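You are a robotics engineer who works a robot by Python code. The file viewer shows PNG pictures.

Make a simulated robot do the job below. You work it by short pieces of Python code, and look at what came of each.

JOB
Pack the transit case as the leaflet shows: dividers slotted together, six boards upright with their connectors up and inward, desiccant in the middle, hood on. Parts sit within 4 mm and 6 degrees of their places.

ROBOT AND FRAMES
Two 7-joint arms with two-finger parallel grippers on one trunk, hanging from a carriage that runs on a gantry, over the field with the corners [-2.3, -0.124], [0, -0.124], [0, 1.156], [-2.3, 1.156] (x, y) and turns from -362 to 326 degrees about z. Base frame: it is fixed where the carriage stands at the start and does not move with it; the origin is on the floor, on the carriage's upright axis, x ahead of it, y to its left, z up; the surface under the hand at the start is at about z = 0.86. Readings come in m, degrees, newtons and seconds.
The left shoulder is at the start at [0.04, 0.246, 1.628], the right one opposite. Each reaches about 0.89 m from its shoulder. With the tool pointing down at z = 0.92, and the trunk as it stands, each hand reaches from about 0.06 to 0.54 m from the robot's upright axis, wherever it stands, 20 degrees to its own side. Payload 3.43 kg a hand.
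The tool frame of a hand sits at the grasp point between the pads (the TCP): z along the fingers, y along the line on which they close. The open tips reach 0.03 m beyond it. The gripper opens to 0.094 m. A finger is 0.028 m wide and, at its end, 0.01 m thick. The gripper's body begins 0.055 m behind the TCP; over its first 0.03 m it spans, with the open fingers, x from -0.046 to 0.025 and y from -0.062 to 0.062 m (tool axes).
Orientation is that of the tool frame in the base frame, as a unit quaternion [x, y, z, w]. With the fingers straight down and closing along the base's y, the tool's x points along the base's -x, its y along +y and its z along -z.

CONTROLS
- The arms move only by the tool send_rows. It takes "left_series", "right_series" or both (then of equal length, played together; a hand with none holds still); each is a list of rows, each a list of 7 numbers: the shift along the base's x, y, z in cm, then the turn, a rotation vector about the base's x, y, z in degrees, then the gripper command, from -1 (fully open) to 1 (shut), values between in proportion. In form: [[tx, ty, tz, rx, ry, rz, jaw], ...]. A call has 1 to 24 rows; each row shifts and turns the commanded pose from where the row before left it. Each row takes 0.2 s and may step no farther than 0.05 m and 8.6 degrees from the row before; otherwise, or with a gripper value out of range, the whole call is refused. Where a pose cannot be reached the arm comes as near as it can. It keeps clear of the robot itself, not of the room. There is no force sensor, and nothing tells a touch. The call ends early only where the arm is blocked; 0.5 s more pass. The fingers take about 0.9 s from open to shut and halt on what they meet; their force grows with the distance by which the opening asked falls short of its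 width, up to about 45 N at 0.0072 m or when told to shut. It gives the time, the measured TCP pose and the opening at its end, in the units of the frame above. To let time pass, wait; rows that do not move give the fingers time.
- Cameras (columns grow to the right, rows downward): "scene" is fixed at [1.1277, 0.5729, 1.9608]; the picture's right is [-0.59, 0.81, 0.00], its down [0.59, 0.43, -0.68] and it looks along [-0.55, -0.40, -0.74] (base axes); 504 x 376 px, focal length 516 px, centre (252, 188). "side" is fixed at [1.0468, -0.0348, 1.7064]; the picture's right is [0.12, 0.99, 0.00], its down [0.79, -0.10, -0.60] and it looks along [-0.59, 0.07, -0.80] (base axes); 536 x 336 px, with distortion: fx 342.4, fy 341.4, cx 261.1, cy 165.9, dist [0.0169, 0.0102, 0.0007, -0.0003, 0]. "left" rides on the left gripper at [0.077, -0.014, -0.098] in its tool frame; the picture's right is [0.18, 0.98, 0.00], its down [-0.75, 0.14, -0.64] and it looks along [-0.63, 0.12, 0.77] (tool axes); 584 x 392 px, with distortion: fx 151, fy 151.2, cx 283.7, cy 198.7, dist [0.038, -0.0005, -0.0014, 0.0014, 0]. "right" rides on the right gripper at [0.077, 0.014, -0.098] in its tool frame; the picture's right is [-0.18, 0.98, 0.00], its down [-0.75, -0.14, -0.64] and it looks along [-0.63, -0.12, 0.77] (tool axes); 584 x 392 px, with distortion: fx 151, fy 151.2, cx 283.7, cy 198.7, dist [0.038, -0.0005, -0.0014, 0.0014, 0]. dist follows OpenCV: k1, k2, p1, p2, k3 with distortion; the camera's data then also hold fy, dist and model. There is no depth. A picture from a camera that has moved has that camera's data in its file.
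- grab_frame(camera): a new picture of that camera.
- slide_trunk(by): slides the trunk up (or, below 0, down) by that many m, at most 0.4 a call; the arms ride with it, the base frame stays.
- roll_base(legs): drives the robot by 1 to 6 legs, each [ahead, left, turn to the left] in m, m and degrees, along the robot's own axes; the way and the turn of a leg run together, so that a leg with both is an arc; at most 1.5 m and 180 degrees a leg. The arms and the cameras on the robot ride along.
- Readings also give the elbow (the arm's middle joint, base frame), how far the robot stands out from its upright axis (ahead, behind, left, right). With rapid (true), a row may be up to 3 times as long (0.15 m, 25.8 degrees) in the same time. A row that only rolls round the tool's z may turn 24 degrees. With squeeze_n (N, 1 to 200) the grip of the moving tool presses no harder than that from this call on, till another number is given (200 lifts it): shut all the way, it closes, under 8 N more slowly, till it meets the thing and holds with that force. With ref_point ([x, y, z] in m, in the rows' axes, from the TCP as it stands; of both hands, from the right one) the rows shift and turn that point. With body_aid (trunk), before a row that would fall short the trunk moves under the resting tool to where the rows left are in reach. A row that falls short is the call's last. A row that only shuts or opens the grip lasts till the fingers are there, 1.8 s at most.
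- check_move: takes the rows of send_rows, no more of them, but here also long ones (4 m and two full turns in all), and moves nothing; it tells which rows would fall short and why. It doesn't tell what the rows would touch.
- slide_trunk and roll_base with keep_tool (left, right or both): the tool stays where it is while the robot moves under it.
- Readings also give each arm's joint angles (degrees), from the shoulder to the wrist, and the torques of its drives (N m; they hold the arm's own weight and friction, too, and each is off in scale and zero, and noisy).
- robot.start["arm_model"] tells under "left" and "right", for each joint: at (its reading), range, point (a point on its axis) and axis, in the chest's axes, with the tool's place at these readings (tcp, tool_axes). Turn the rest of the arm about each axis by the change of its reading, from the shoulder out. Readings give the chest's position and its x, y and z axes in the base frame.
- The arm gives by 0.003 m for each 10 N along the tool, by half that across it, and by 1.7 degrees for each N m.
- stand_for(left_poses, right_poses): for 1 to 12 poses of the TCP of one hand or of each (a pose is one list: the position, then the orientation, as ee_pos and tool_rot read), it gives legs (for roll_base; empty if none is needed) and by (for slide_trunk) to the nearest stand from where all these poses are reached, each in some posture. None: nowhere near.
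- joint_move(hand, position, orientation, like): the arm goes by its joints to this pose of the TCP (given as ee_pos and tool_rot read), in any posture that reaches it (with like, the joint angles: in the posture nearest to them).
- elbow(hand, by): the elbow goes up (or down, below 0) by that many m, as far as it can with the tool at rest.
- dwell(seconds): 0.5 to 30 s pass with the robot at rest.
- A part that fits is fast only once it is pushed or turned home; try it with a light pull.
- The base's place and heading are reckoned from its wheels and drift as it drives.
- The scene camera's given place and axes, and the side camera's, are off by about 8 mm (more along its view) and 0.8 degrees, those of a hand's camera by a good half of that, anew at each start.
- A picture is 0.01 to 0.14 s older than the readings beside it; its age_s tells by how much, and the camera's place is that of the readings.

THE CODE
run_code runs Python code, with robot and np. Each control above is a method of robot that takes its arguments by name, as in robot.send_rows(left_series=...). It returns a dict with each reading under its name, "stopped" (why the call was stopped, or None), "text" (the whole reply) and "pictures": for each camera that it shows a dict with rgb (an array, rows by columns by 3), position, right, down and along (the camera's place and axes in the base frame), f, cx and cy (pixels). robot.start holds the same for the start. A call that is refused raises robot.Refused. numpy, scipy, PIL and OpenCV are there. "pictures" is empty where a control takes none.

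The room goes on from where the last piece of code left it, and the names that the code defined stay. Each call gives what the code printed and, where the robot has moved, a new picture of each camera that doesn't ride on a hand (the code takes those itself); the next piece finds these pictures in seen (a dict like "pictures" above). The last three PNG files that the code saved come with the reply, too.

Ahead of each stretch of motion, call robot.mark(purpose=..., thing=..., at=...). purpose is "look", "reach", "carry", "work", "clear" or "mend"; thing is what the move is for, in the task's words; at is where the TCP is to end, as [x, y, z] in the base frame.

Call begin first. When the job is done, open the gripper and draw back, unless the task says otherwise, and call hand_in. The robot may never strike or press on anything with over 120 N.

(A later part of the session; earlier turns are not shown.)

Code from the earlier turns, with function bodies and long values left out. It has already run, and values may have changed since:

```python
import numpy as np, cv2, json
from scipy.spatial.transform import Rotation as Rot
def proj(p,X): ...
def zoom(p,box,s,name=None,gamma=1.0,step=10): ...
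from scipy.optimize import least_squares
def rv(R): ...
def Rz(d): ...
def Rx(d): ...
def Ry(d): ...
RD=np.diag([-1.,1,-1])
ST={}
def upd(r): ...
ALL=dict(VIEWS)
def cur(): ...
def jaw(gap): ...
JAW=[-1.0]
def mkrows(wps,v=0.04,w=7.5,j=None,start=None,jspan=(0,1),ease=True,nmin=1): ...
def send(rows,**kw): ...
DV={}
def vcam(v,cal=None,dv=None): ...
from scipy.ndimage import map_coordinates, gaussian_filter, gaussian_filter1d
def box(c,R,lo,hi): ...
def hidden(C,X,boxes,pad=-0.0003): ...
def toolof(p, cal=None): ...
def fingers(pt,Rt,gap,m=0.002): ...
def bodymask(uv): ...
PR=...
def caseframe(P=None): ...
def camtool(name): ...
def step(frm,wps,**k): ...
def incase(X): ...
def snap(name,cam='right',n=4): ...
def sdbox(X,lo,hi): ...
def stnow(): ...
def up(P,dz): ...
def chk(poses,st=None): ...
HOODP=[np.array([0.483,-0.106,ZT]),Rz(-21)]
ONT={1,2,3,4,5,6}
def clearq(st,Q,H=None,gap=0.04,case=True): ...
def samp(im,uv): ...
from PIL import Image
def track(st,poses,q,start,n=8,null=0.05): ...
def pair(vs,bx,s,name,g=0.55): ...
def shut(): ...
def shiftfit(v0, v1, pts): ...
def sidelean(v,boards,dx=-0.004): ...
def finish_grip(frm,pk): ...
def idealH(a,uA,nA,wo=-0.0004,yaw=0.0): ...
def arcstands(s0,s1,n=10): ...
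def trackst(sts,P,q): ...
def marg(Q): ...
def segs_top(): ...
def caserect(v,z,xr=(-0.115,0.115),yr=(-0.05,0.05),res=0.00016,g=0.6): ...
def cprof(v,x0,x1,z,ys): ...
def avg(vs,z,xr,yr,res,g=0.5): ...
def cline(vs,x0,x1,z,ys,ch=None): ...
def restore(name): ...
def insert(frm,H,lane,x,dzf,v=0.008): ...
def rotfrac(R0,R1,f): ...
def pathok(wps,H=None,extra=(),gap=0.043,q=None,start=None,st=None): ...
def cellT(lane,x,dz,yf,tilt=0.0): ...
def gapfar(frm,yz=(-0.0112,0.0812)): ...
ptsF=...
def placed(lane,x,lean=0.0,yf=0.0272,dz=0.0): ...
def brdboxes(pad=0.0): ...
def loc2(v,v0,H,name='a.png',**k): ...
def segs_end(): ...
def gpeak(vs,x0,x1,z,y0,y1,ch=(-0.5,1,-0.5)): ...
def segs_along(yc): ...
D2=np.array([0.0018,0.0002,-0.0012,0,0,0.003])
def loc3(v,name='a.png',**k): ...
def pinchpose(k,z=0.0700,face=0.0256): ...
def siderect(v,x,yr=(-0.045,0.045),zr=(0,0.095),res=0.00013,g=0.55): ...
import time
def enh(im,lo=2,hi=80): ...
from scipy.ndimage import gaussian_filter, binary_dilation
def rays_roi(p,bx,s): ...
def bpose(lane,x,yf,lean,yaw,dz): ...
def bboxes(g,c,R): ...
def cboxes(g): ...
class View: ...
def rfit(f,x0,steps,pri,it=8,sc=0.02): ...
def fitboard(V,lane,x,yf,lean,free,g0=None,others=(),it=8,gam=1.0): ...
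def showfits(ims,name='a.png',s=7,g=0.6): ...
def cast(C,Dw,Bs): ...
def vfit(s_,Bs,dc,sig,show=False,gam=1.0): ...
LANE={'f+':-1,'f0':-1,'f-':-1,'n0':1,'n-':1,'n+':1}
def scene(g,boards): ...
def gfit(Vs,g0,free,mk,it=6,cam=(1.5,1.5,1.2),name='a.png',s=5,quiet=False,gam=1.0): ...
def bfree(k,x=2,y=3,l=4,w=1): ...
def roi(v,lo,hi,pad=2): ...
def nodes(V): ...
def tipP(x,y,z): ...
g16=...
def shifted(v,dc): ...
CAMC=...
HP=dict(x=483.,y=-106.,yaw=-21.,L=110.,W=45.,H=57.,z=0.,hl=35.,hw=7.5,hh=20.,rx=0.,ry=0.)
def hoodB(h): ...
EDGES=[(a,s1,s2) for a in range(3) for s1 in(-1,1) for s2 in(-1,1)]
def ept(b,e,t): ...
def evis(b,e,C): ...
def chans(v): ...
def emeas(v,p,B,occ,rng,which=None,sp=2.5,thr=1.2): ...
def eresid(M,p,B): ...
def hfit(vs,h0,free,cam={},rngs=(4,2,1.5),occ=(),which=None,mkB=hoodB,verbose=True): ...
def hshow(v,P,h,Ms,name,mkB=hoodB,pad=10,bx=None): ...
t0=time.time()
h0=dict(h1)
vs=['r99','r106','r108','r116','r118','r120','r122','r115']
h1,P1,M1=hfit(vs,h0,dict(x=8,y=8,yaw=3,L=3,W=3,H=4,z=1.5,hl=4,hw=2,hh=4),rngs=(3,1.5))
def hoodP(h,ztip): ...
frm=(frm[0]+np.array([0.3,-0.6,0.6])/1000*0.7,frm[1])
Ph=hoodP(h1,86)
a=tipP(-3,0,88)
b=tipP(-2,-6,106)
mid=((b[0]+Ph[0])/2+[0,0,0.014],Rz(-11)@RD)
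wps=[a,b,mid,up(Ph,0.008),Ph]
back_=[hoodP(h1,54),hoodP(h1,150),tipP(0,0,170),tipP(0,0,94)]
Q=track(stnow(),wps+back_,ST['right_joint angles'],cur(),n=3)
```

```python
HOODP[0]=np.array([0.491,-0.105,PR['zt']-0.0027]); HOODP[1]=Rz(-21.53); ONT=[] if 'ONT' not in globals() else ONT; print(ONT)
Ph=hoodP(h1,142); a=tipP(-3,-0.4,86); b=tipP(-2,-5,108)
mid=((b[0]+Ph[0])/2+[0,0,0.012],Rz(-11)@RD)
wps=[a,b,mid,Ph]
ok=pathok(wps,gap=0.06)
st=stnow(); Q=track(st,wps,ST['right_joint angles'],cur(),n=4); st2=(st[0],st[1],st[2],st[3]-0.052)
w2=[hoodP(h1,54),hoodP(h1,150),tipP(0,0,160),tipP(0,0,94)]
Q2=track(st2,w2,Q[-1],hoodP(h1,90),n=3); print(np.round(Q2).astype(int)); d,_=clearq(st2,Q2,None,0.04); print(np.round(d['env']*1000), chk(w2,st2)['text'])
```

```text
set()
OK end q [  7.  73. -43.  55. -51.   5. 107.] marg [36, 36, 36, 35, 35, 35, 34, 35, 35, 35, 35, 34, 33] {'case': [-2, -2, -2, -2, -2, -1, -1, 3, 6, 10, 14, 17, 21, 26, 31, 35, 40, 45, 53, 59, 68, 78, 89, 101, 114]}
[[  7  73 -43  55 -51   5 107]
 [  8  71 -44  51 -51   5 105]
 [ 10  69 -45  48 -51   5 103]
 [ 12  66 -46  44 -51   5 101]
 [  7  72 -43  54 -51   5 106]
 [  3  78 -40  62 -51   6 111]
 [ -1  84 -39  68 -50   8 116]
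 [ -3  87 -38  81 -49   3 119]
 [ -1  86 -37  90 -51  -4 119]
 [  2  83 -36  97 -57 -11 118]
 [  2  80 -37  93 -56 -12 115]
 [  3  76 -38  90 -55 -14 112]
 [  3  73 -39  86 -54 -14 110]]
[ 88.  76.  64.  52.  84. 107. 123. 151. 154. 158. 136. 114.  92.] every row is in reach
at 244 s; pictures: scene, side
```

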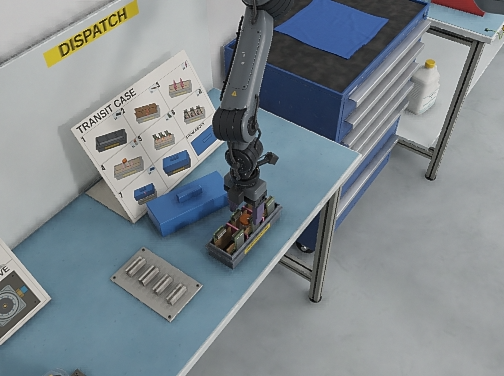

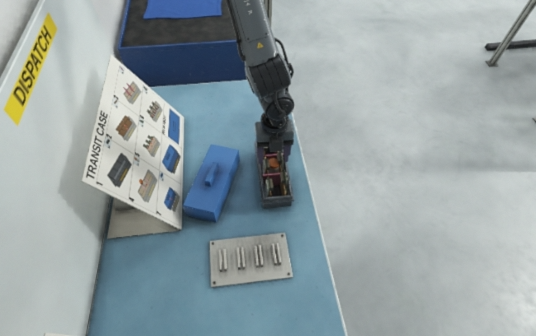

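```python
robot.mark(purpose='reach',thing='hood',at=hoodP(h1,54)[0].round(4).tolist())
rows=[[0,0,0,0,0,0,jaw(0.070)]]; JAW[0]=jaw(0.070)
r1=mkrows([a,b],start=frm,v=0.014,ease=False); r2=mkrows([mid,Ph],start=b,v=0.032,j=jaw(0.040),jspan=(0.4,0.9))
rows+=r1+r2
print(np.round(np.array(rows)*[10,10,10,1,1,1,1],1)[:,[0,1,2,5,6]].tolist())
p0=cur()[0]; r=send(rows); print(np.round((cur()[0]-p0)*1000,1),np.round(np.array(rows)[:,:3].sum(0)*10,1),ST['right_finger_gap'],ST['right_joint angles'],stnow())
snap('r124'); DV['r124']=D2.copy(); snap('s88','scene'); snap('d88','side')
if not r['stopped']:
    dz=(camtool('r124')[0][2]-PR['zt']-0.03)-0.090; print(dz)
    r=upd(robot.slide_trunk(by=-round(float(np.clip(dz,0.04,0.056)),3))); print(r['stopped'],cur()[0],stnow(),ST['right_joint angles'])
    snap('r125'); DV['r125']=D2.copy(); snap('s89','scene'); snap('d89','side')
    zoom(ALL['r124'],(0,0,584,392),2.6,'a.png',0.7,40); zoom(ALL['r125'],(0,0,584,392),2.6,'b.png',0.7,40)
    pair(['s88','s89'],(200,180,295,275),8,'c.png',0.7)
```

```text
[[0.0, 0.0, 0.0, 0.0, -0.5], [-0.2, -0.0, 11.2, -0.2, -0.5], [0.3, -1.4, 11.1, 0.0, -0.5], [0.7, -3.3, 10.9, 0.0, -0.5], [1.4, -13.3, 6.5, -1.7, -0.5], [2.8, -27.0, 11.6, -3.4, -0.5], [2.9, -27.5, 8.3, -3.4, -0.5], [2.9, -28.0, 3.8, -3.5, -0.3], [3.0, -28.5, 2.3, -3.6, -0.1], [3.1, -29.1, 1.3, -3.6, 0.1], [1.5, -14.7, 0.2, -1.8, 0.1]]
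[  16.8 -171.3   66.6] [  18.5 -172.8   67.2] 0.0529 [3.5, 74.0, -39.9, 56.8, -51.0, 4.7, 108.3] (-0.0047, 0.4623, np.float64(21.62905027439577), 1.59)
0.051838310723716474
None [ 0.4878 -0.104   0.9832] (-0.0048, 0.462, np.float64(21.62905027439577), 1.538) [5.0, 74.1, -42.1, 56.6, -50.5, 5.3, 108.9]
at 250 s; pictures: scene, side, a.png, b.png, c.png
```

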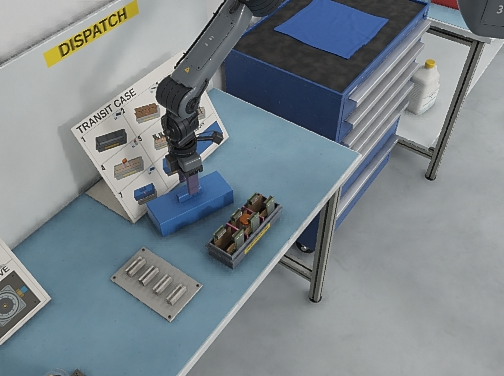

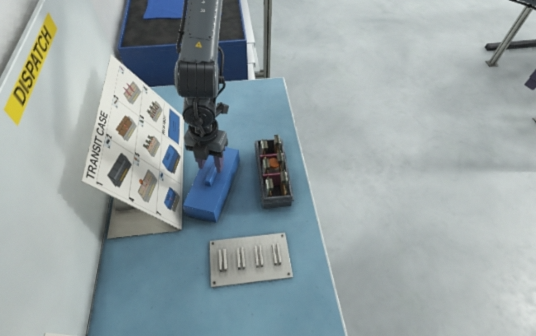

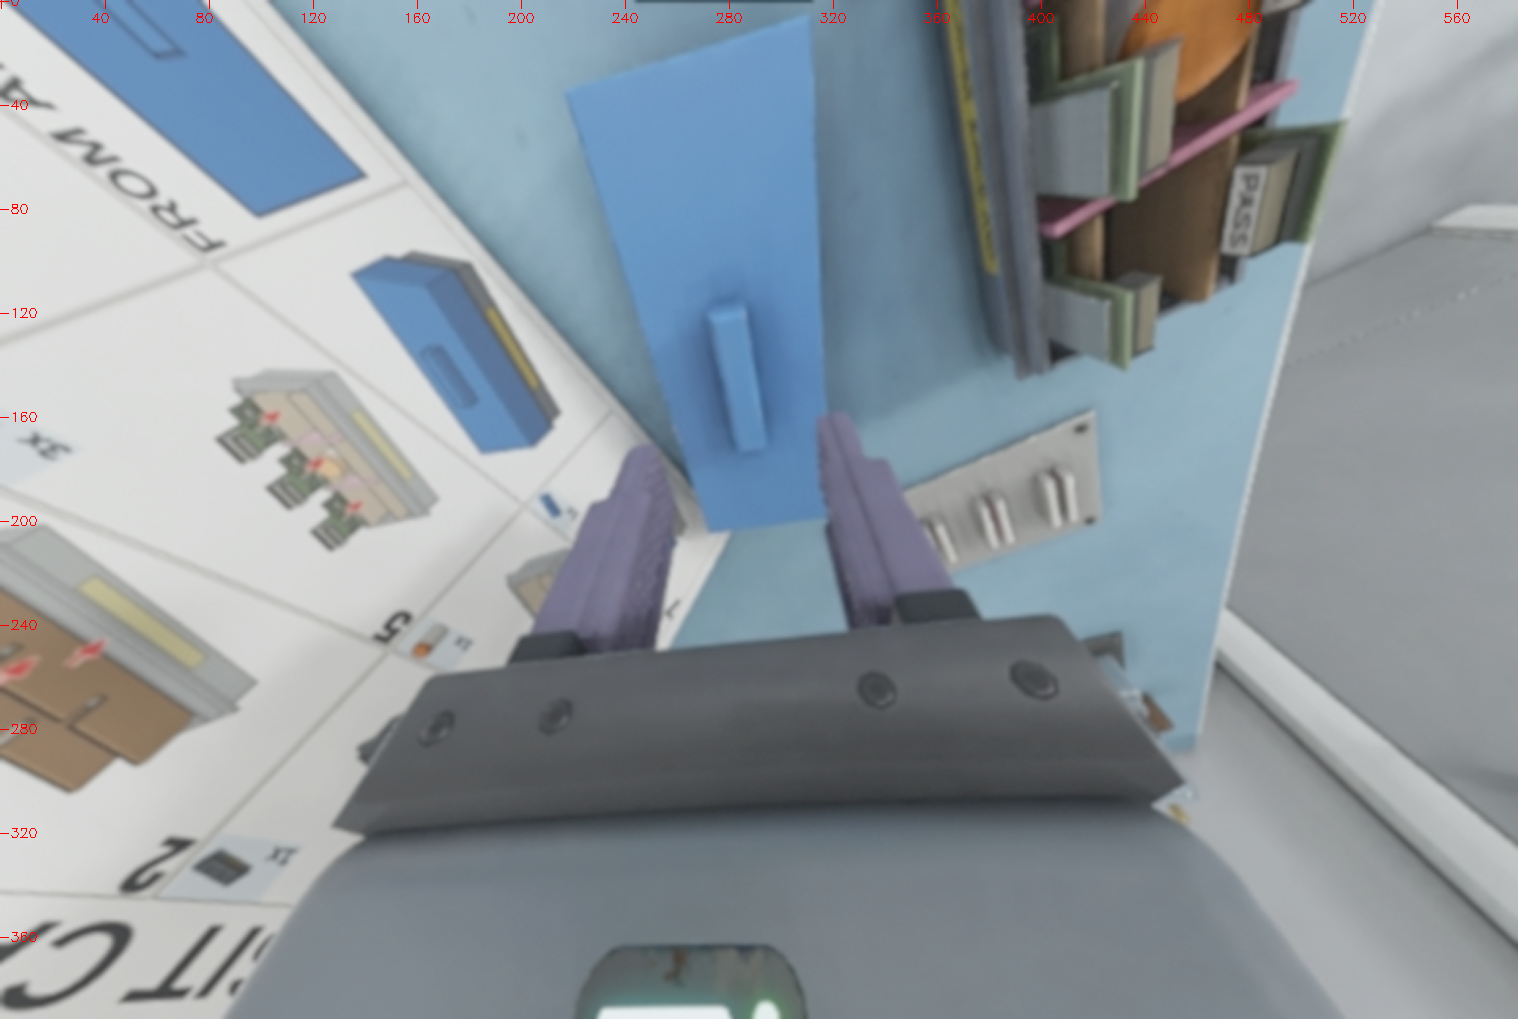

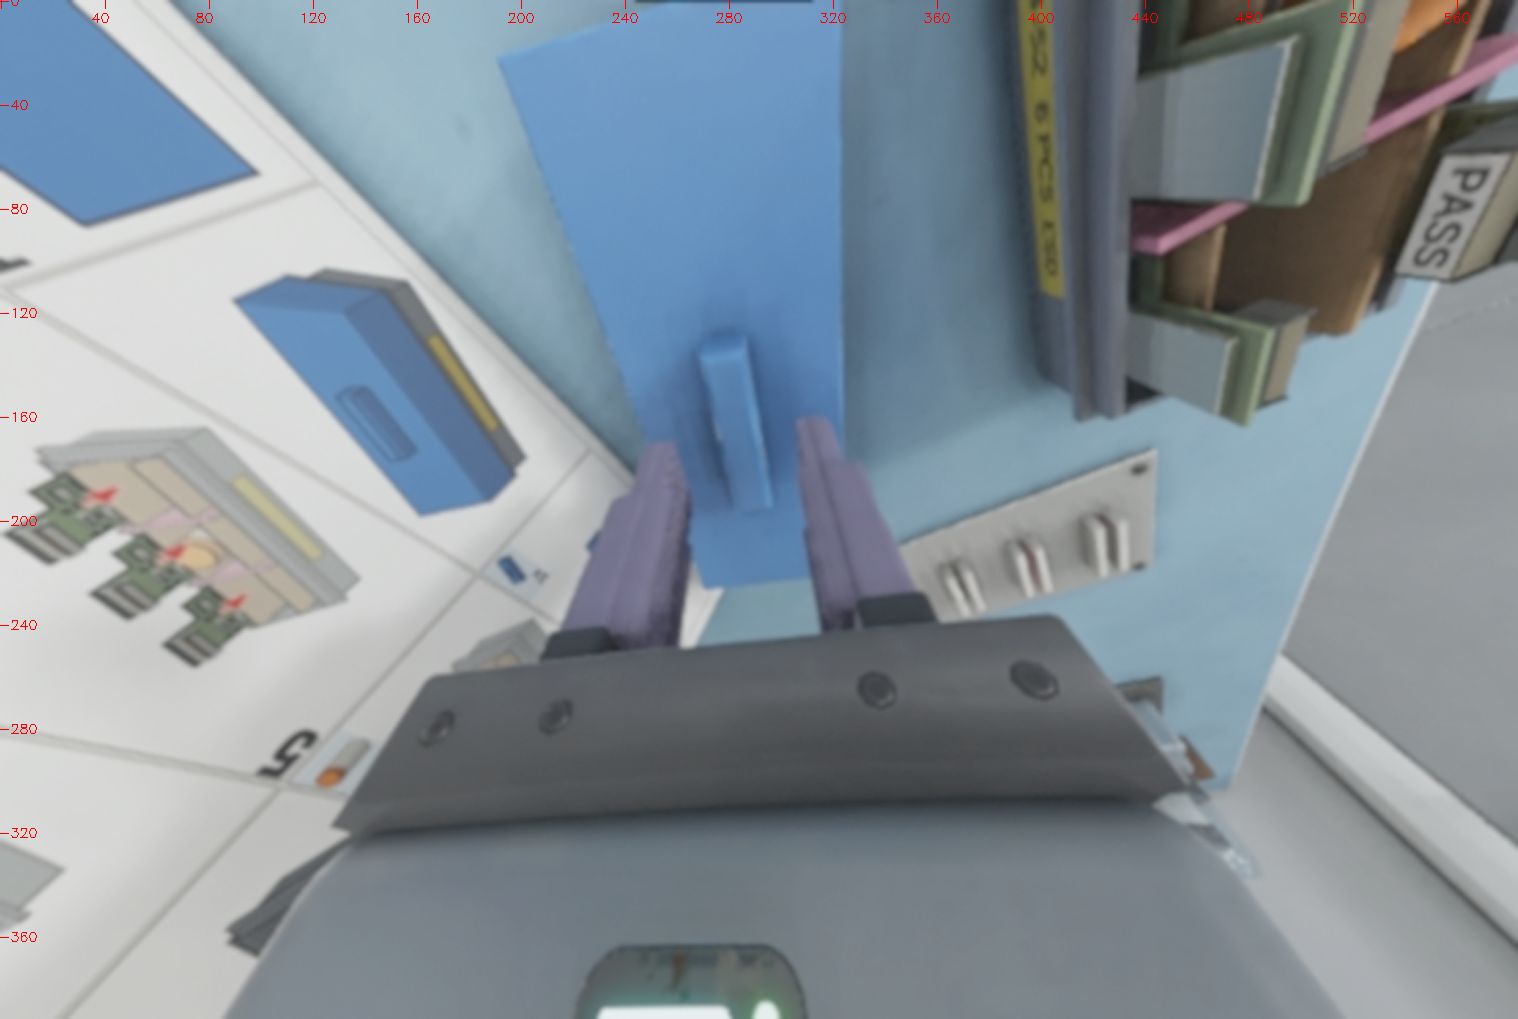

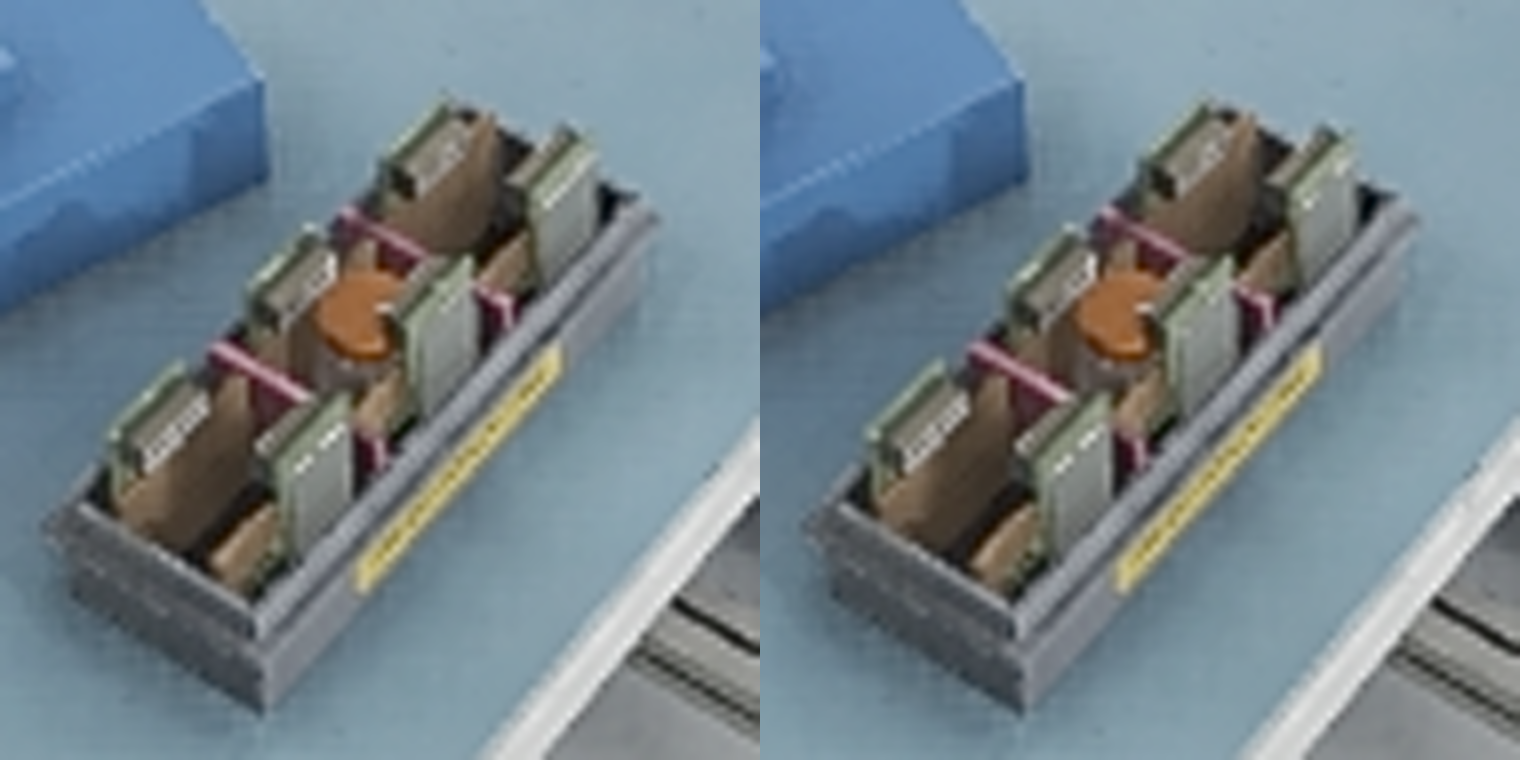

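```python
t0=time.time(); vs=['r99','r108','r116','r118','r120','r122','r124','r125']
cam={'r124':[1.2,1.2,1,.15,.15,.15],'r125':[1.2,1.2,1,.15,.15,.15]}
h2,P2,M2=hfit(vs,h1,dict(x=8,y=8,yaw=3,L=3,W=3,H=4,z=1.5,hl=4,hw=2,hh=4),cam=cam,rngs=(3,1.5)); print(time.time()-t0)
hshow('r124',P2,h2,M2,'a.png'); hshow('r125',P2,h2,M2,'b.png')
fr_=toolof(P2['r125']); Ph=hoodP(h2,h2['z']+h2['H']+3)
print('tool vs target',np.round((fr_[0]-Ph[0])*1000,1),np.round(np.degrees(rv(fr_[1]@Ph[1].T)),2),'reading',np.round((cur()[0]-fr_[0])*1000,1))
```

```text
x 490.83(0.43) y -104.73(0.58) yaw -21.49(0.08) L 108.90(0.36) W 43.74(0.15) H 53.61(0.31) z -2.15(0.70) hl 35.02(0.22) hw 8.28(0.14) hh 19.14(0.22)
r99 [-0.1, -0.16, 0.27, -0.06, -0.02, -0.01] [('hox-+', -0.1), ('hox+-', 0.1), ('hox++', -0.4), ('hoy--', -0.2), ('hoy-+', 0.9), ('hoy++', 0.1), ('hoz--', 0.1), ('hoz-+', 0.4)]
r108 [-0.06, -0.07, -0.02, -0.01, 0.02, 0.0] [('hox-+', 0.0), ('hox+-', -0.1), ('hox++', 0.4), ('hoy--', -0.1), ('hoy-+', -0.9), ('hoz--', 0.0), ('hoz-+', 0.2)]
r116 [-0.02, 0.18, 0.03, 0.02, -0.0, 0.0] [('hox-+', 0.0), ('hox+-', 0.2), ('hoy--', -0.0), ('hoy-+', -0.9), ('hoz--', 0.0), ('hoz-+', -0.3)]
r118 [0.19, 0.3, -0.1, 0.05, -0.03, 0.03] [('hox-+', -0.0), ('hox+-', 0.3), ('hox++', 0.9), ('hoy--', -0.1), ('hoy-+', -1.0), ('hoz--', -0.0), ('hoz-+', 0.5)]
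r120 [0.04, -0.05, -0.09, -0.02, -0.04, 0.02] [('hox-+', -0.0), ('hox+-', 0.1), ('hox++', 0.1), ('hoy--', -0.4), ('hoy-+', 0.2), ('hoy++', 0.1), ('hoz--', 0.0), ('hoz-+', 0.5)]
r122 [-0.22, 0.06, 0.33, -0.05, 0.01, -0.04] [('hox-+', 0.3), ('hox+-', 0.2), ('hox++', -0.3), ('hoy++', -0.0), ('hoz++', 0.1)]
r124 [1.2, -1.36, -1.69, -0.05, 0.01, -0.02] [('hox-+', -0.2), ('hox++', -0.6), ('hoy-+', -0.1), ('hoy++', -0.2)]
r125 [0.28, -1.07, -1.22, -0.05, 0.0, 0.01] [('hox-+', -0.1), ('hox++', -0.2), ('hoy-+', -0.0), ('hoy++', -0.0)]
24.97505497932434
tool vs target [-0.8  0.1 34.1] [ 0.04 -0.01 -0.34] reading [-2.2  0.6  2. ]
at 250 s; pictures: a.png, b.png
```

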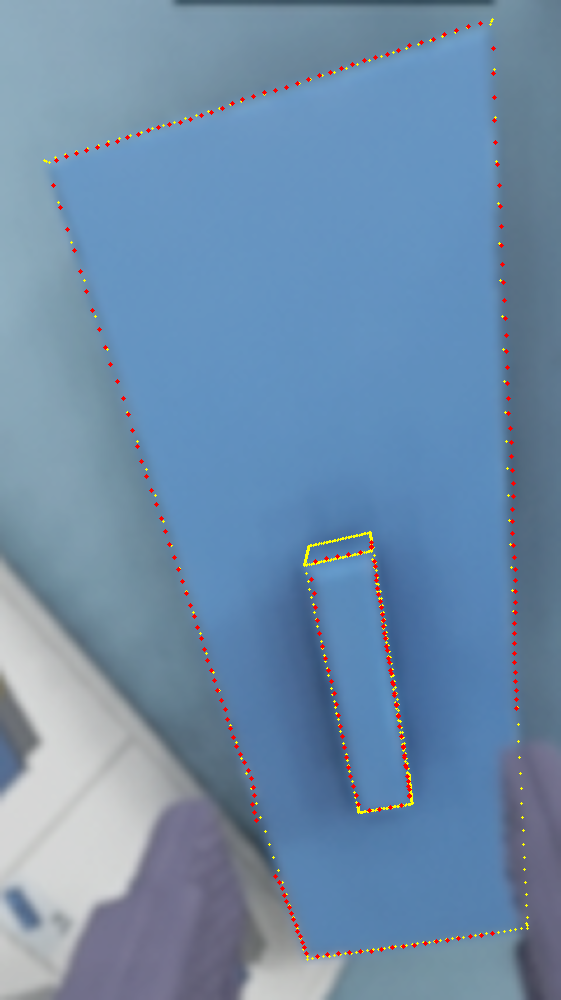

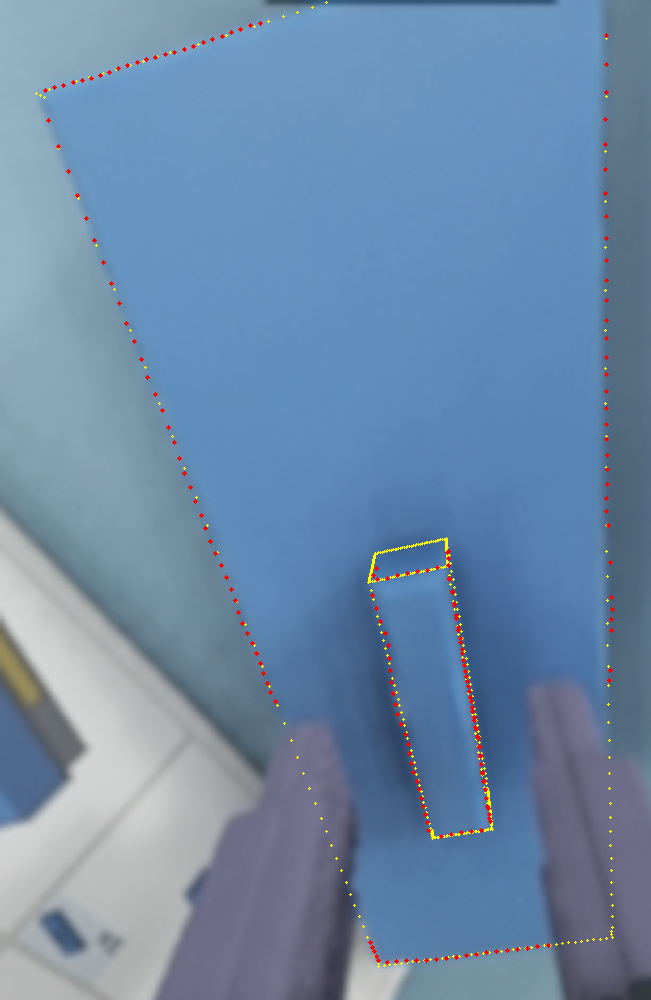

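```python
frm=fr_
step(frm,[Ph],v=0.014,j=jaw(0.032),jspan=(0,0.6))
snap('r126'); DV['r126']=D2.copy()
h3,P3,M3=hfit(['r126'],h2,{},cam={'r126':[2,2,2,.15,.15,.2]},rngs=(3,1.5))
f2=toolof(P3['r126']); e=(f2[0]-Ph[0])@Rz(h2['yaw'])*1000; print('offset in hood axes',np.round(e,1),np.round(np.degrees(rv(f2[1]@Ph[1].T)),2))
if abs(e[1])<2.5 and abs(e[0])<5 and -2.5<e[2]<3:
    r=send([[0,0,0,0,0,0,1.0]],squeeze_n=35); print('gap',ST['right_finger_gap'],cur()[0],ST['right_joint torques'],r['t'])
    snap('r127'); DV['r127']=D2.copy(); snap('s90','scene'); snap('d90','side')
    zoom(ALL['r127'],(0,0,584,392),2.6,'b.png',0.7,40)
```

```text
n 4 asked [  0.8  -0.1 -34.1] read [  0.3  -0.1 -33.4] pos [ 0.4881 -0.1041  0.9498] rot err [ 0.2  -0.16 -0.19] gap 0.0321 q [10.2, 67.4, -44.8, 46.3, -50.5, 4.9, 102.2] tq [6.3, 21.37, 5.03, -0.79, 0.21, -0.08, 0.11]

r126 [0.16, -1.33, -1.05, -0.02, 0.05, 0.07] [('hox-+', -0.0), ('hox++', -0.2)]
offset in hood axes [-1.1 -0.2 -0.3] [0.17 0.03 0.1 ]
gap 0.0154 [ 0.4882 -0.1042  0.9499] [7.11, 20.95, 4.63, -1.3, -0.1, 0.01, 0.02] 252.8
at 253 s; pictures: scene, side, b.png
```

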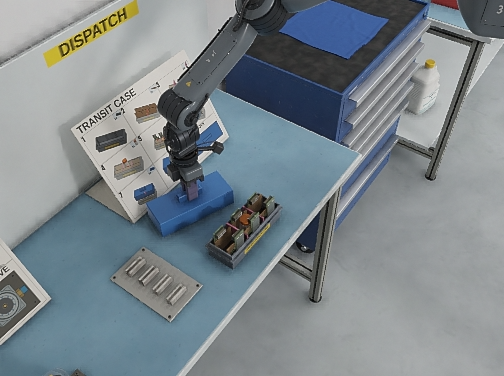

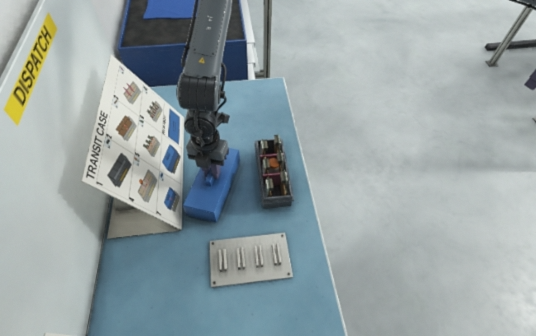

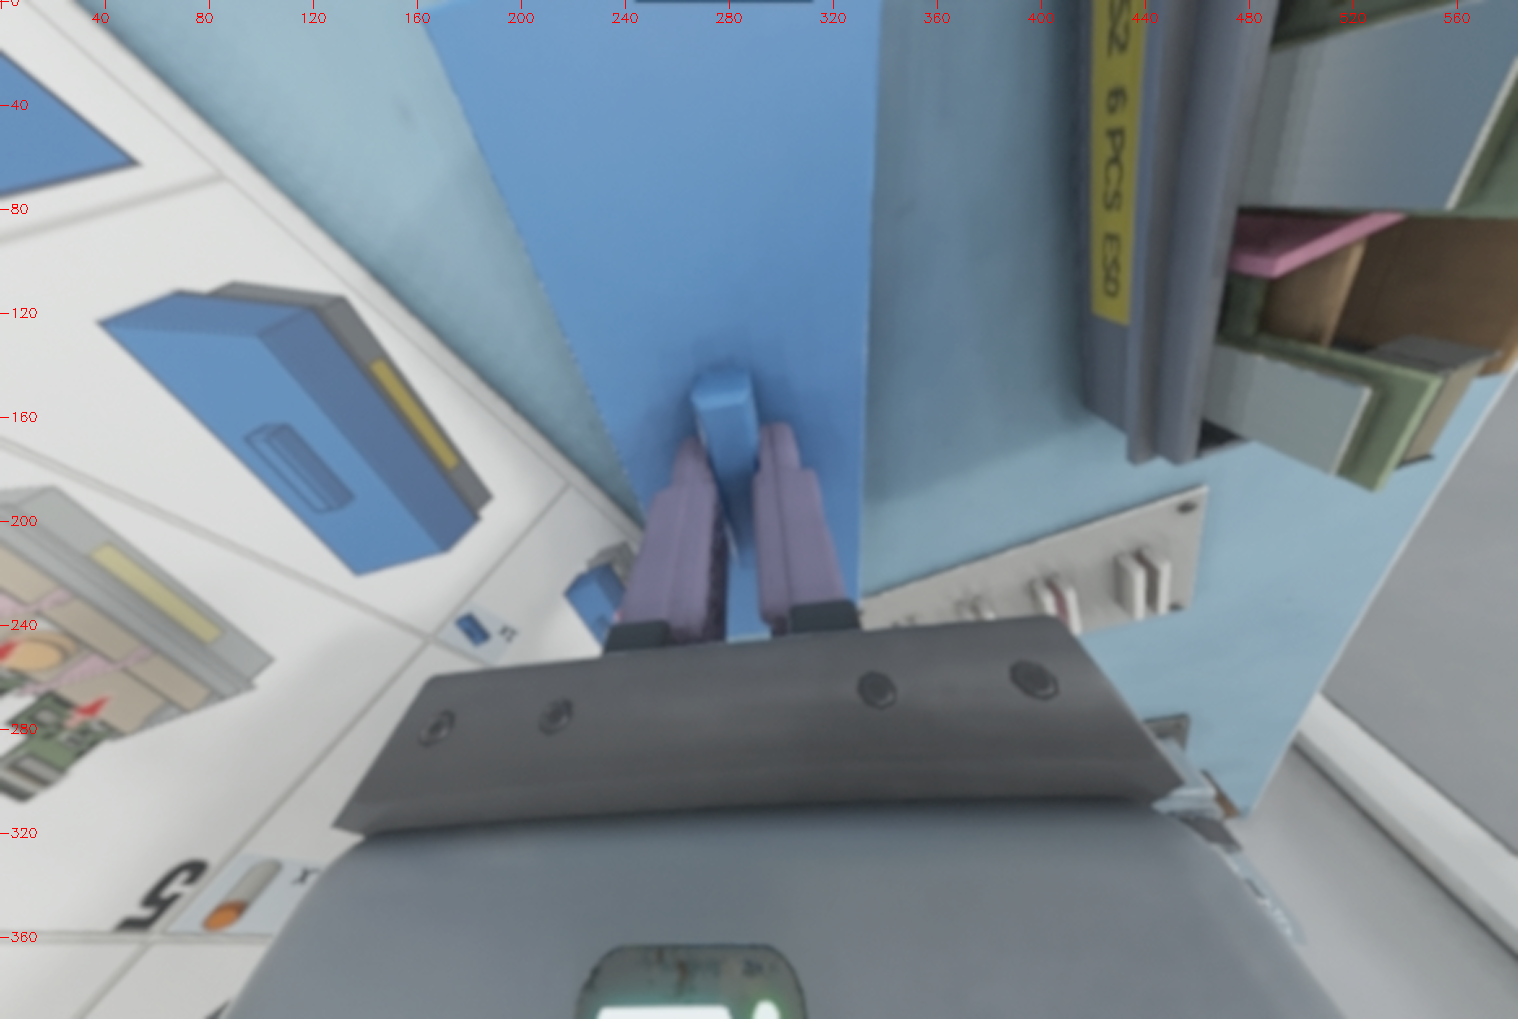

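```python
h3,P4,M4=hfit(['r127'],h2,{},cam={'r127':[2,2,2,.15,.15,.3]},rngs=(3,1.5),verbose=2)
hshow('r127',P4,h2,M4,'a.png')
f3=toolof(P4['r127']); B=hoodB(h2); hc=np.array([h2['x']/1000,h2['y']/1000,PR['zt']+h2['z']/1000]); hR=Rz(h2['yaw'])
print('tool in hood',np.round((f3[0]-hc)@hR*1000,1),np.round(np.degrees(rv(f3[1]@Ph[1].T)),2))
# tool in the hood's frame (origin: middle of its lower rim)
TH=((f3[0]-hc)@hR,hR.T@f3[1]); TH[0][0]=0.5*(TH[0][0]-0.0007)
def forhood(x,y,z,yaw=0.):
    c,R=caseframe(); Rh=R@Rz(yaw); return c+R@np.array([x,y,z])/1000+Rh@TH[0],Rh@TH[1]
def hoodof(P):
    c,R=caseframe(); Rh=P[1]@TH[1].T; o=P[0]-Rh@TH[0]; return np.round((o-c)@R*1000,2),np.round(np.degrees(rv(R.T@Rh)),2)
frm=(f2[0]+(cur()[0]-ALL['r126']['ee']),f3[1]); o,a_=hoodof(frm); print(o,a_)
wps=[forhood(o[0],o[1]+1,25,a_[2]),forhood(o[0]-1,o[1]+14,72,a_[2]+4),forhood(10,-110,104,-11),forhood(3,-35,110,-2.5),forhood(0,0,102)]
ok=pathok(wps,gap=0.016)
rows=mkrows(wps,start=frm,v=0.028,w=5)
# clearance of the hood's lower rim from the packed case along the rows
Pk=[frm]
for r_ in rows:
    for i in range(4): Pk.append((Pk[-1][0]+np.array(r_[:3])/400,Rot.from_rotvec(np.radians(r_[3:6])/4).as_matrix()@Pk[-1][1]))
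pts=np.array([(x,y,0) for x in np.linspace(-109,109,23) for y in(-43.7,43.7)]+[(x,y,0) for x in(-109,109) for y in np.linspace(-40,40,9)])/1000
cl=[]
for P in Pk:
    Rh=P[1]@TH[1].T; Y=incase(P[0]-Rh@TH[0]+pts@Rh.T); cl.append(min(sdbox(Y,(-.11,-.044,0),(.11,.044,.059)).min(),sdbox(Y,(-.097,-.031,0),(.097,.031,.087)).min()))
print(len(rows),np.round(np.array(cl[::2])*1000))
```

```text
r127 [-0.46, -0.92, 0.69, 0.09, 0.09, 0.15] [('hox-+', 0.0), ('hox++', 0.3), ('hoy++', -0.4), ('hax-+', -0.0), ('hax+-', -0.0), ('hax++', -1.1), ('hay--', 0.6), ('hay-+', -0.3), ('hay++', -0.9), ('haz--', 0.4), ('haz-+', -0.7)]
tool in hood [-1.8  0.1 88. ] [0.27 0.06 0.19]
[  17.09 -173.2    -3.73] [  0.     0.   -21.01]
OK end q [  4.  83. -39.  97. -56. -10. 118.] marg [34, 33, 33, 33, 33, 34, 34, 35, 36, 36, 35, 34, 32, 30, 29, 28] {'hood': [-1, -1, -1, -1, -2, 1, 6, 13, 21, 29, 37, 45, 53, 58, 63, 69, 75, 82, 89, 94, 101, 108, 116, 120, 126, 127, 128, 130, 132, 134, 136]}
10 [49. 49. 49. 49. 48. 46. 44. 42. 42. 36. 29. 22. 19. 20. 22. 22. 23. 21. 19. 18. 19.]
at 253 s; pictures: scene, side, a.png
```

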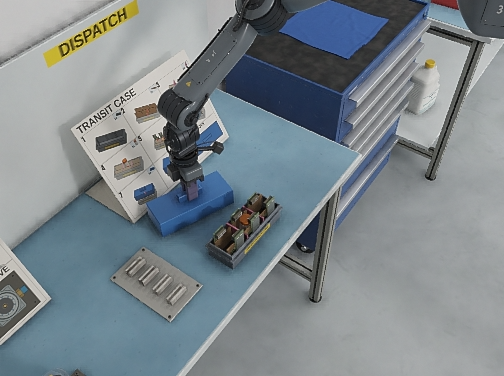

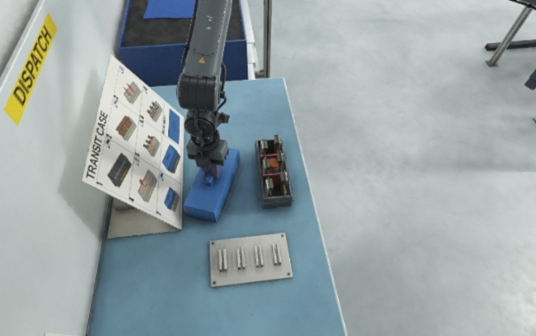

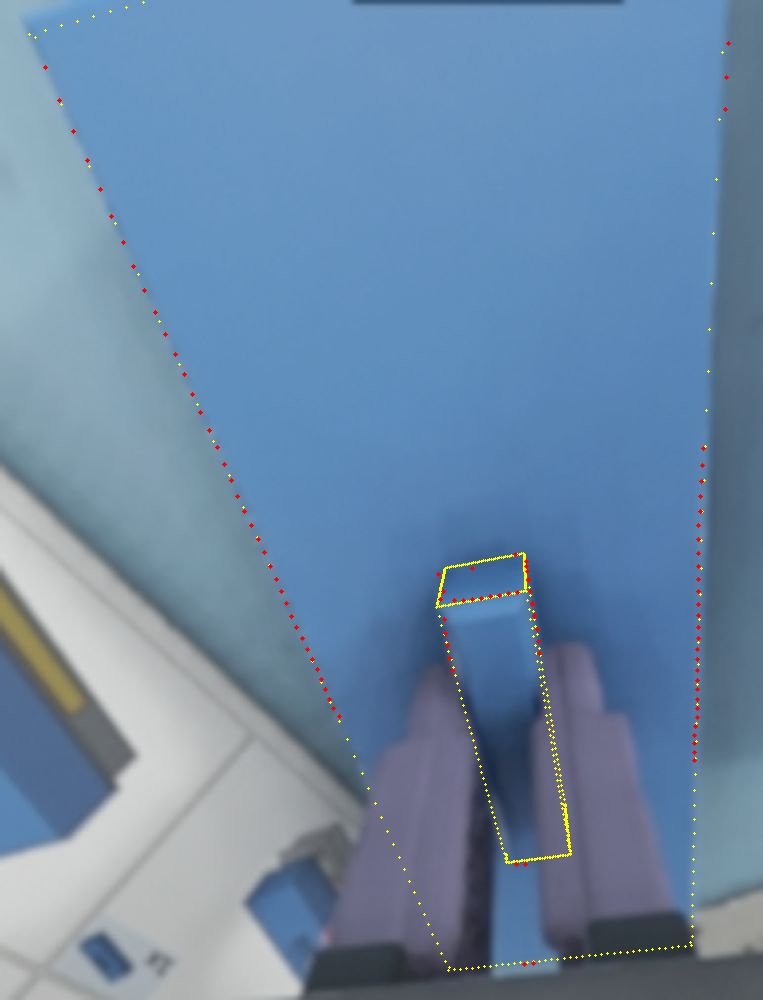

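```python
TH=(np.array([-0.0009,0.0,0.0871]),Rx(0.15)@Rz(0.1)@RD)
o,a_=hoodof(frm); print(o,a_)
wps=[forhood(o[0],o[1]+1,25,a_[2]),forhood(o[0]-1,o[1]+14,72,a_[2]+4),forhood(10,-110,104,-11),forhood(3,-35,109,-2.5),forhood(0,0,100)]
robot.mark(purpose='carry',thing='hood',at=forhood(0,0,37)[0].round(4).tolist())
step(frm,wps,v=0.024,w=5)
time.sleep(0.3)
snap('r128'); DV['r128']=D2.copy(); snap('s91','scene'); snap('d91','side')
print(hoodof(camtool('r128')), shiftfit('s67','s91',ptsF))
zoom(ALL['r128'],(0,0,584,392),2.6,'a.png',0.7,40)
zoom(ALL['s91'],(190,150,310,275),8,'b.png',0.7,10); zoom(ALL['d91'],(240,105,315,215),9,'c.png',0.7,10)
```

```text
[  16.63 -172.83   -2.84] [  0.11   0.14 -20.92]
n 12 asked [-15.4 172.8 102.8] read [-16.  174.  104.3] pos [0.4722 0.0698 1.0542] rot err [-0.27 -0.23 -0.08] gap 0.0154 q [1.1, 83.2, -35.8, 97.5, -56.1, -11.2, 118.4] tq [8.12, 18.58, 8.0, 1.19, 0.11, 0.06, 0.1]
(array([  0.01,   1.67, 102.85]), array([-0.25, -0.22,  0.13])) [-0.      0.0001  0.0078]
at 256 s; pictures: scene, side, a.png, b.png, c.png
```

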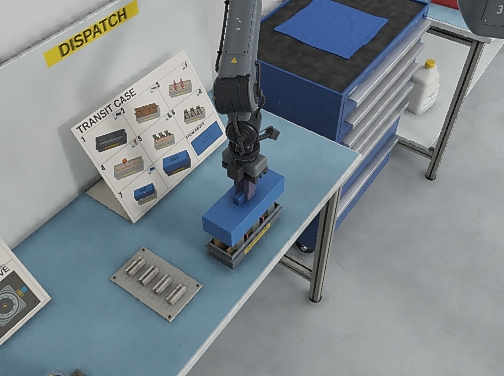

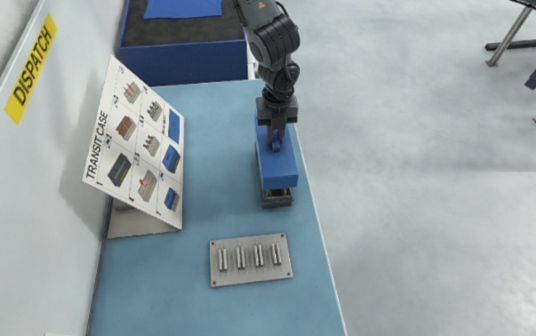

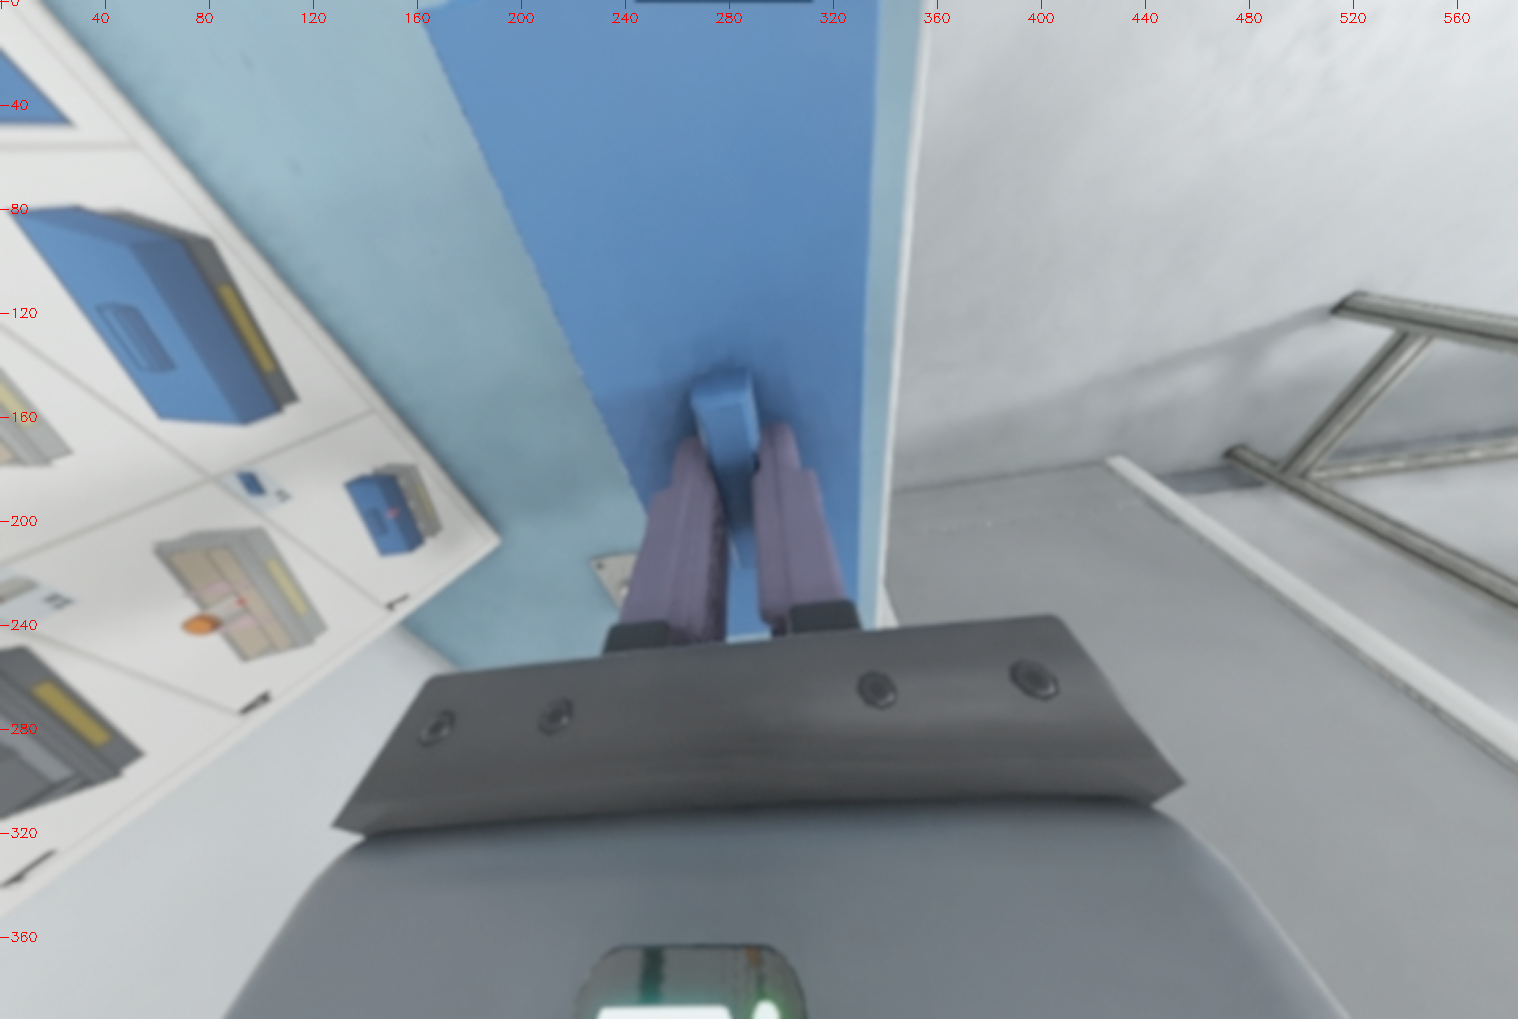

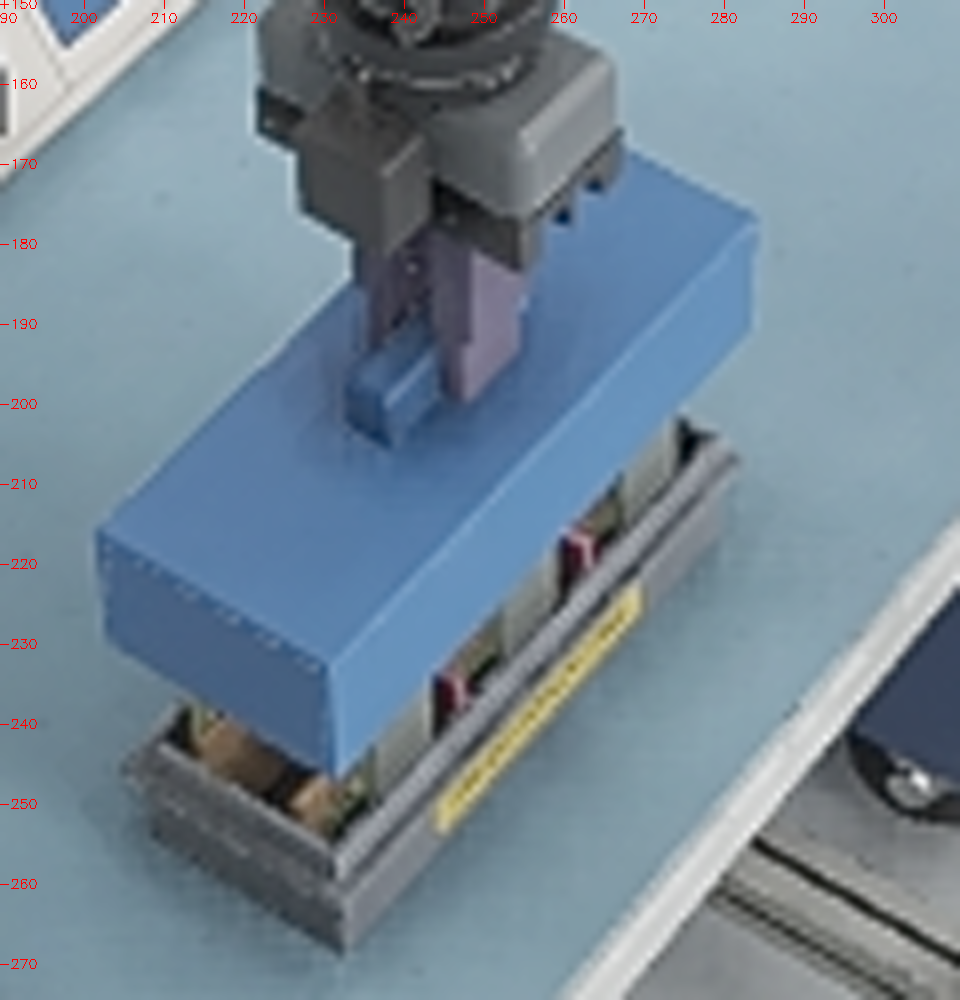

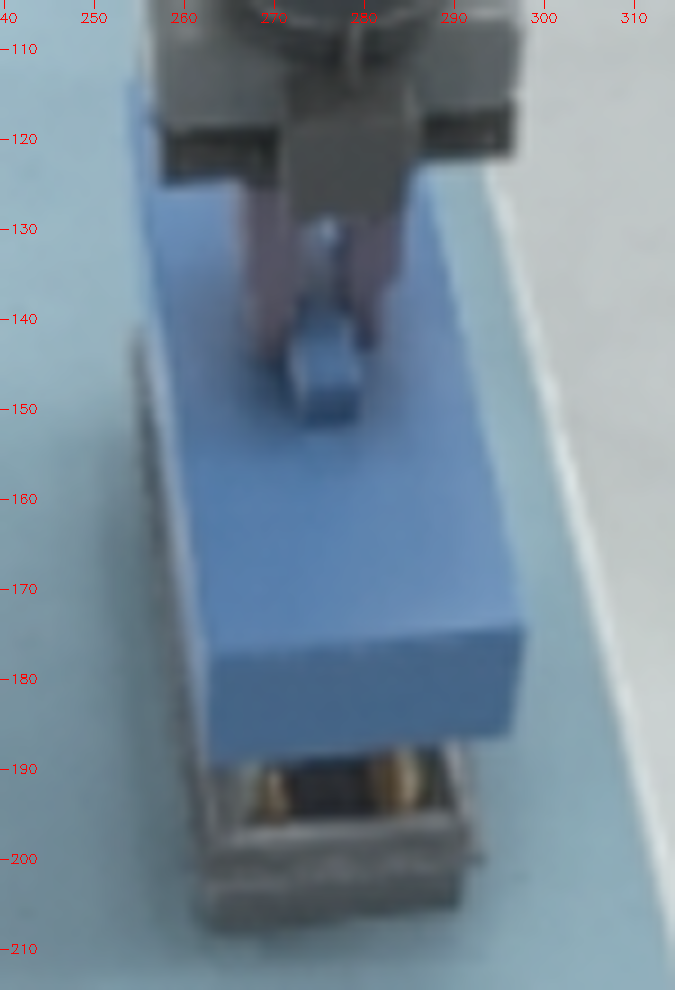

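```python
GH=dict(g16); GH.update({'n0y':23.2,'n0l':1.3,'n0x':0.5,'n+l':0.4,'n+y':23.9,'f0y':24.,'f0x':1.3,'dy':19.4,'dyB':19.1,'hx':0.,'hy':1.5,'hz':102.5,'hyaw':0.1,'hrx':-0.2,'hry':-0.2,'hL':109.1,'hW':43.7,'hH':53.7,'z0':-2.0,'lz0':32.,'bo':38.9,'bx':104.9})
def hscene(g,hood=True,boards=('f-','n-','f0','n0','f+','n+')):
    o=np.zeros(3); E=np.eye(3); B=[box(o,E,(-500,-500,-9),(500,500,g['z0'])),box(o,E,(-g['bx'],-g['bo'],g['z0']),(g['bx'],g['bo'],g['lz0']+.1))]
    B+=[box(o,E,(-g['xo']-g['lw'],-g['wo']-g['lw'],g['lz0']),(g['xo']+g['lw'],g['wo']+g['lw'],g['lz']))]
    for s in(-1,1): B+=[box(o,E,(-g['xo'],s*g['wi'],g['lz']),(g['xo'],s*g['wo'],g['rim'])),box(o,E,(s*g['xi'],-g['wi'],g['lz']),(s*g['xo'],g['wi'],g['rim']))]
    B+=[box(o,E,(-g['xi'],-g['wi'],g['lz']),(g['xi'],g['wi'],g['lz']+0.3))]+cboxes(g)[-4:]
    B+=[box(o,E,(-52,38,g.get('lb0',9)),(52,g['bo']+0.2,g.get('lb1',26)))]
    for k in boards: B+=bboxes(g,*bpose(LANE[k],g[k+'x'],g[k+'y']+70*np.sin(np.radians(g[k+'l'])),g[k+'l'],g[k+'w'],g[k+'z']))
    if hood:
        c=np.array([g['hx'],g['hy'],g['hz']]); R=Rz(g['hyaw'])@Rx(g['hrx'])@Ry(g['hry'])
        B+=[box(c,R,(-g['hL'],-g['hW'],0),(g['hL'],g['hW'],g['hH'])),box(c,R,(-35,-8.2,g['hH']),(35,8.2,g['hH']+19.1))]
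    return B
def hullmask(V,pts,dil):
    c,R=caseframe(); u=proj(vcam(V.v),c+np.array(pts)/1000@R.T)-V.bx[:2]; m=np.zeros(V.m.shape if hasattr(V,'m') else V.im.shape[:2],np.uint8); cv2.fillConvexPoly(m,cv2.convexHull(np.round(u).astype(np.int32)),1); return binary_dilation(m>0,iterations=dil) if dil else m>0
corners=lambda lo,hi:[(a,b,d) for a in(lo[0],hi[0]) for b in(lo[1],hi[1]) for d in(lo[2],hi[2])]
def fixview(v,hz=None,sig=None):
    top=86 if hz is None else hz+54
    def mf(V):
        m=hullmask(V,corners((-110,-44,-2),(110,44,top)),4 if v[0]=='s' else 3)
        if hz is not None:
            m&=~hullmask(V,corners((-20,-28,hz+54),(20,28,hz+140)),2); m&=~hullmask(V,corners((-28,-64,hz+135),(48,64,hz+230)),2); m&=~hullmask(V,corners((-38,-12,hz+54),(38,12,hz+74)),1)
        else: m&=~hullmask(V,corners((-95,-30,55),(95,30,86)),0)
        return m
    V=View(v,roi(v,(-110,-44,-2),(110,44,top),7),maskf=mf,fing=False); V.sig=sig or (0.6 if v[0]=='s' else 0.8); return V
t0=time.time()
for v in ['s89','d89','s91','d91']: DV.pop(v,None)
Vs=[fixview('s89'),fixview('d89')]
gc=gfit(Vs,GH,{'lz':1,'lz0':2,'lw':0.5,'rim':0.7,'z0':1,'bo':0.7,'bx':0.7},lambda g:hscene(g,False),cam=(3,3,3),s=5,it=5); print(time.time()-t0)
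```

```text
['s89', 'd89'] cost 2268 lz 36.89(0.2) lz0 31.69(0.3) lw 3.98(0.1) rim 50.48(0.2) z0 -3.89(0.4) bo 40.06(0.1) bx 104.48(0.3) cam [[1.2, -0.4, 0.1], [0.8, 0.5, 0.2]]
22.539586305618286
at 256 s; pictures: a.png
```

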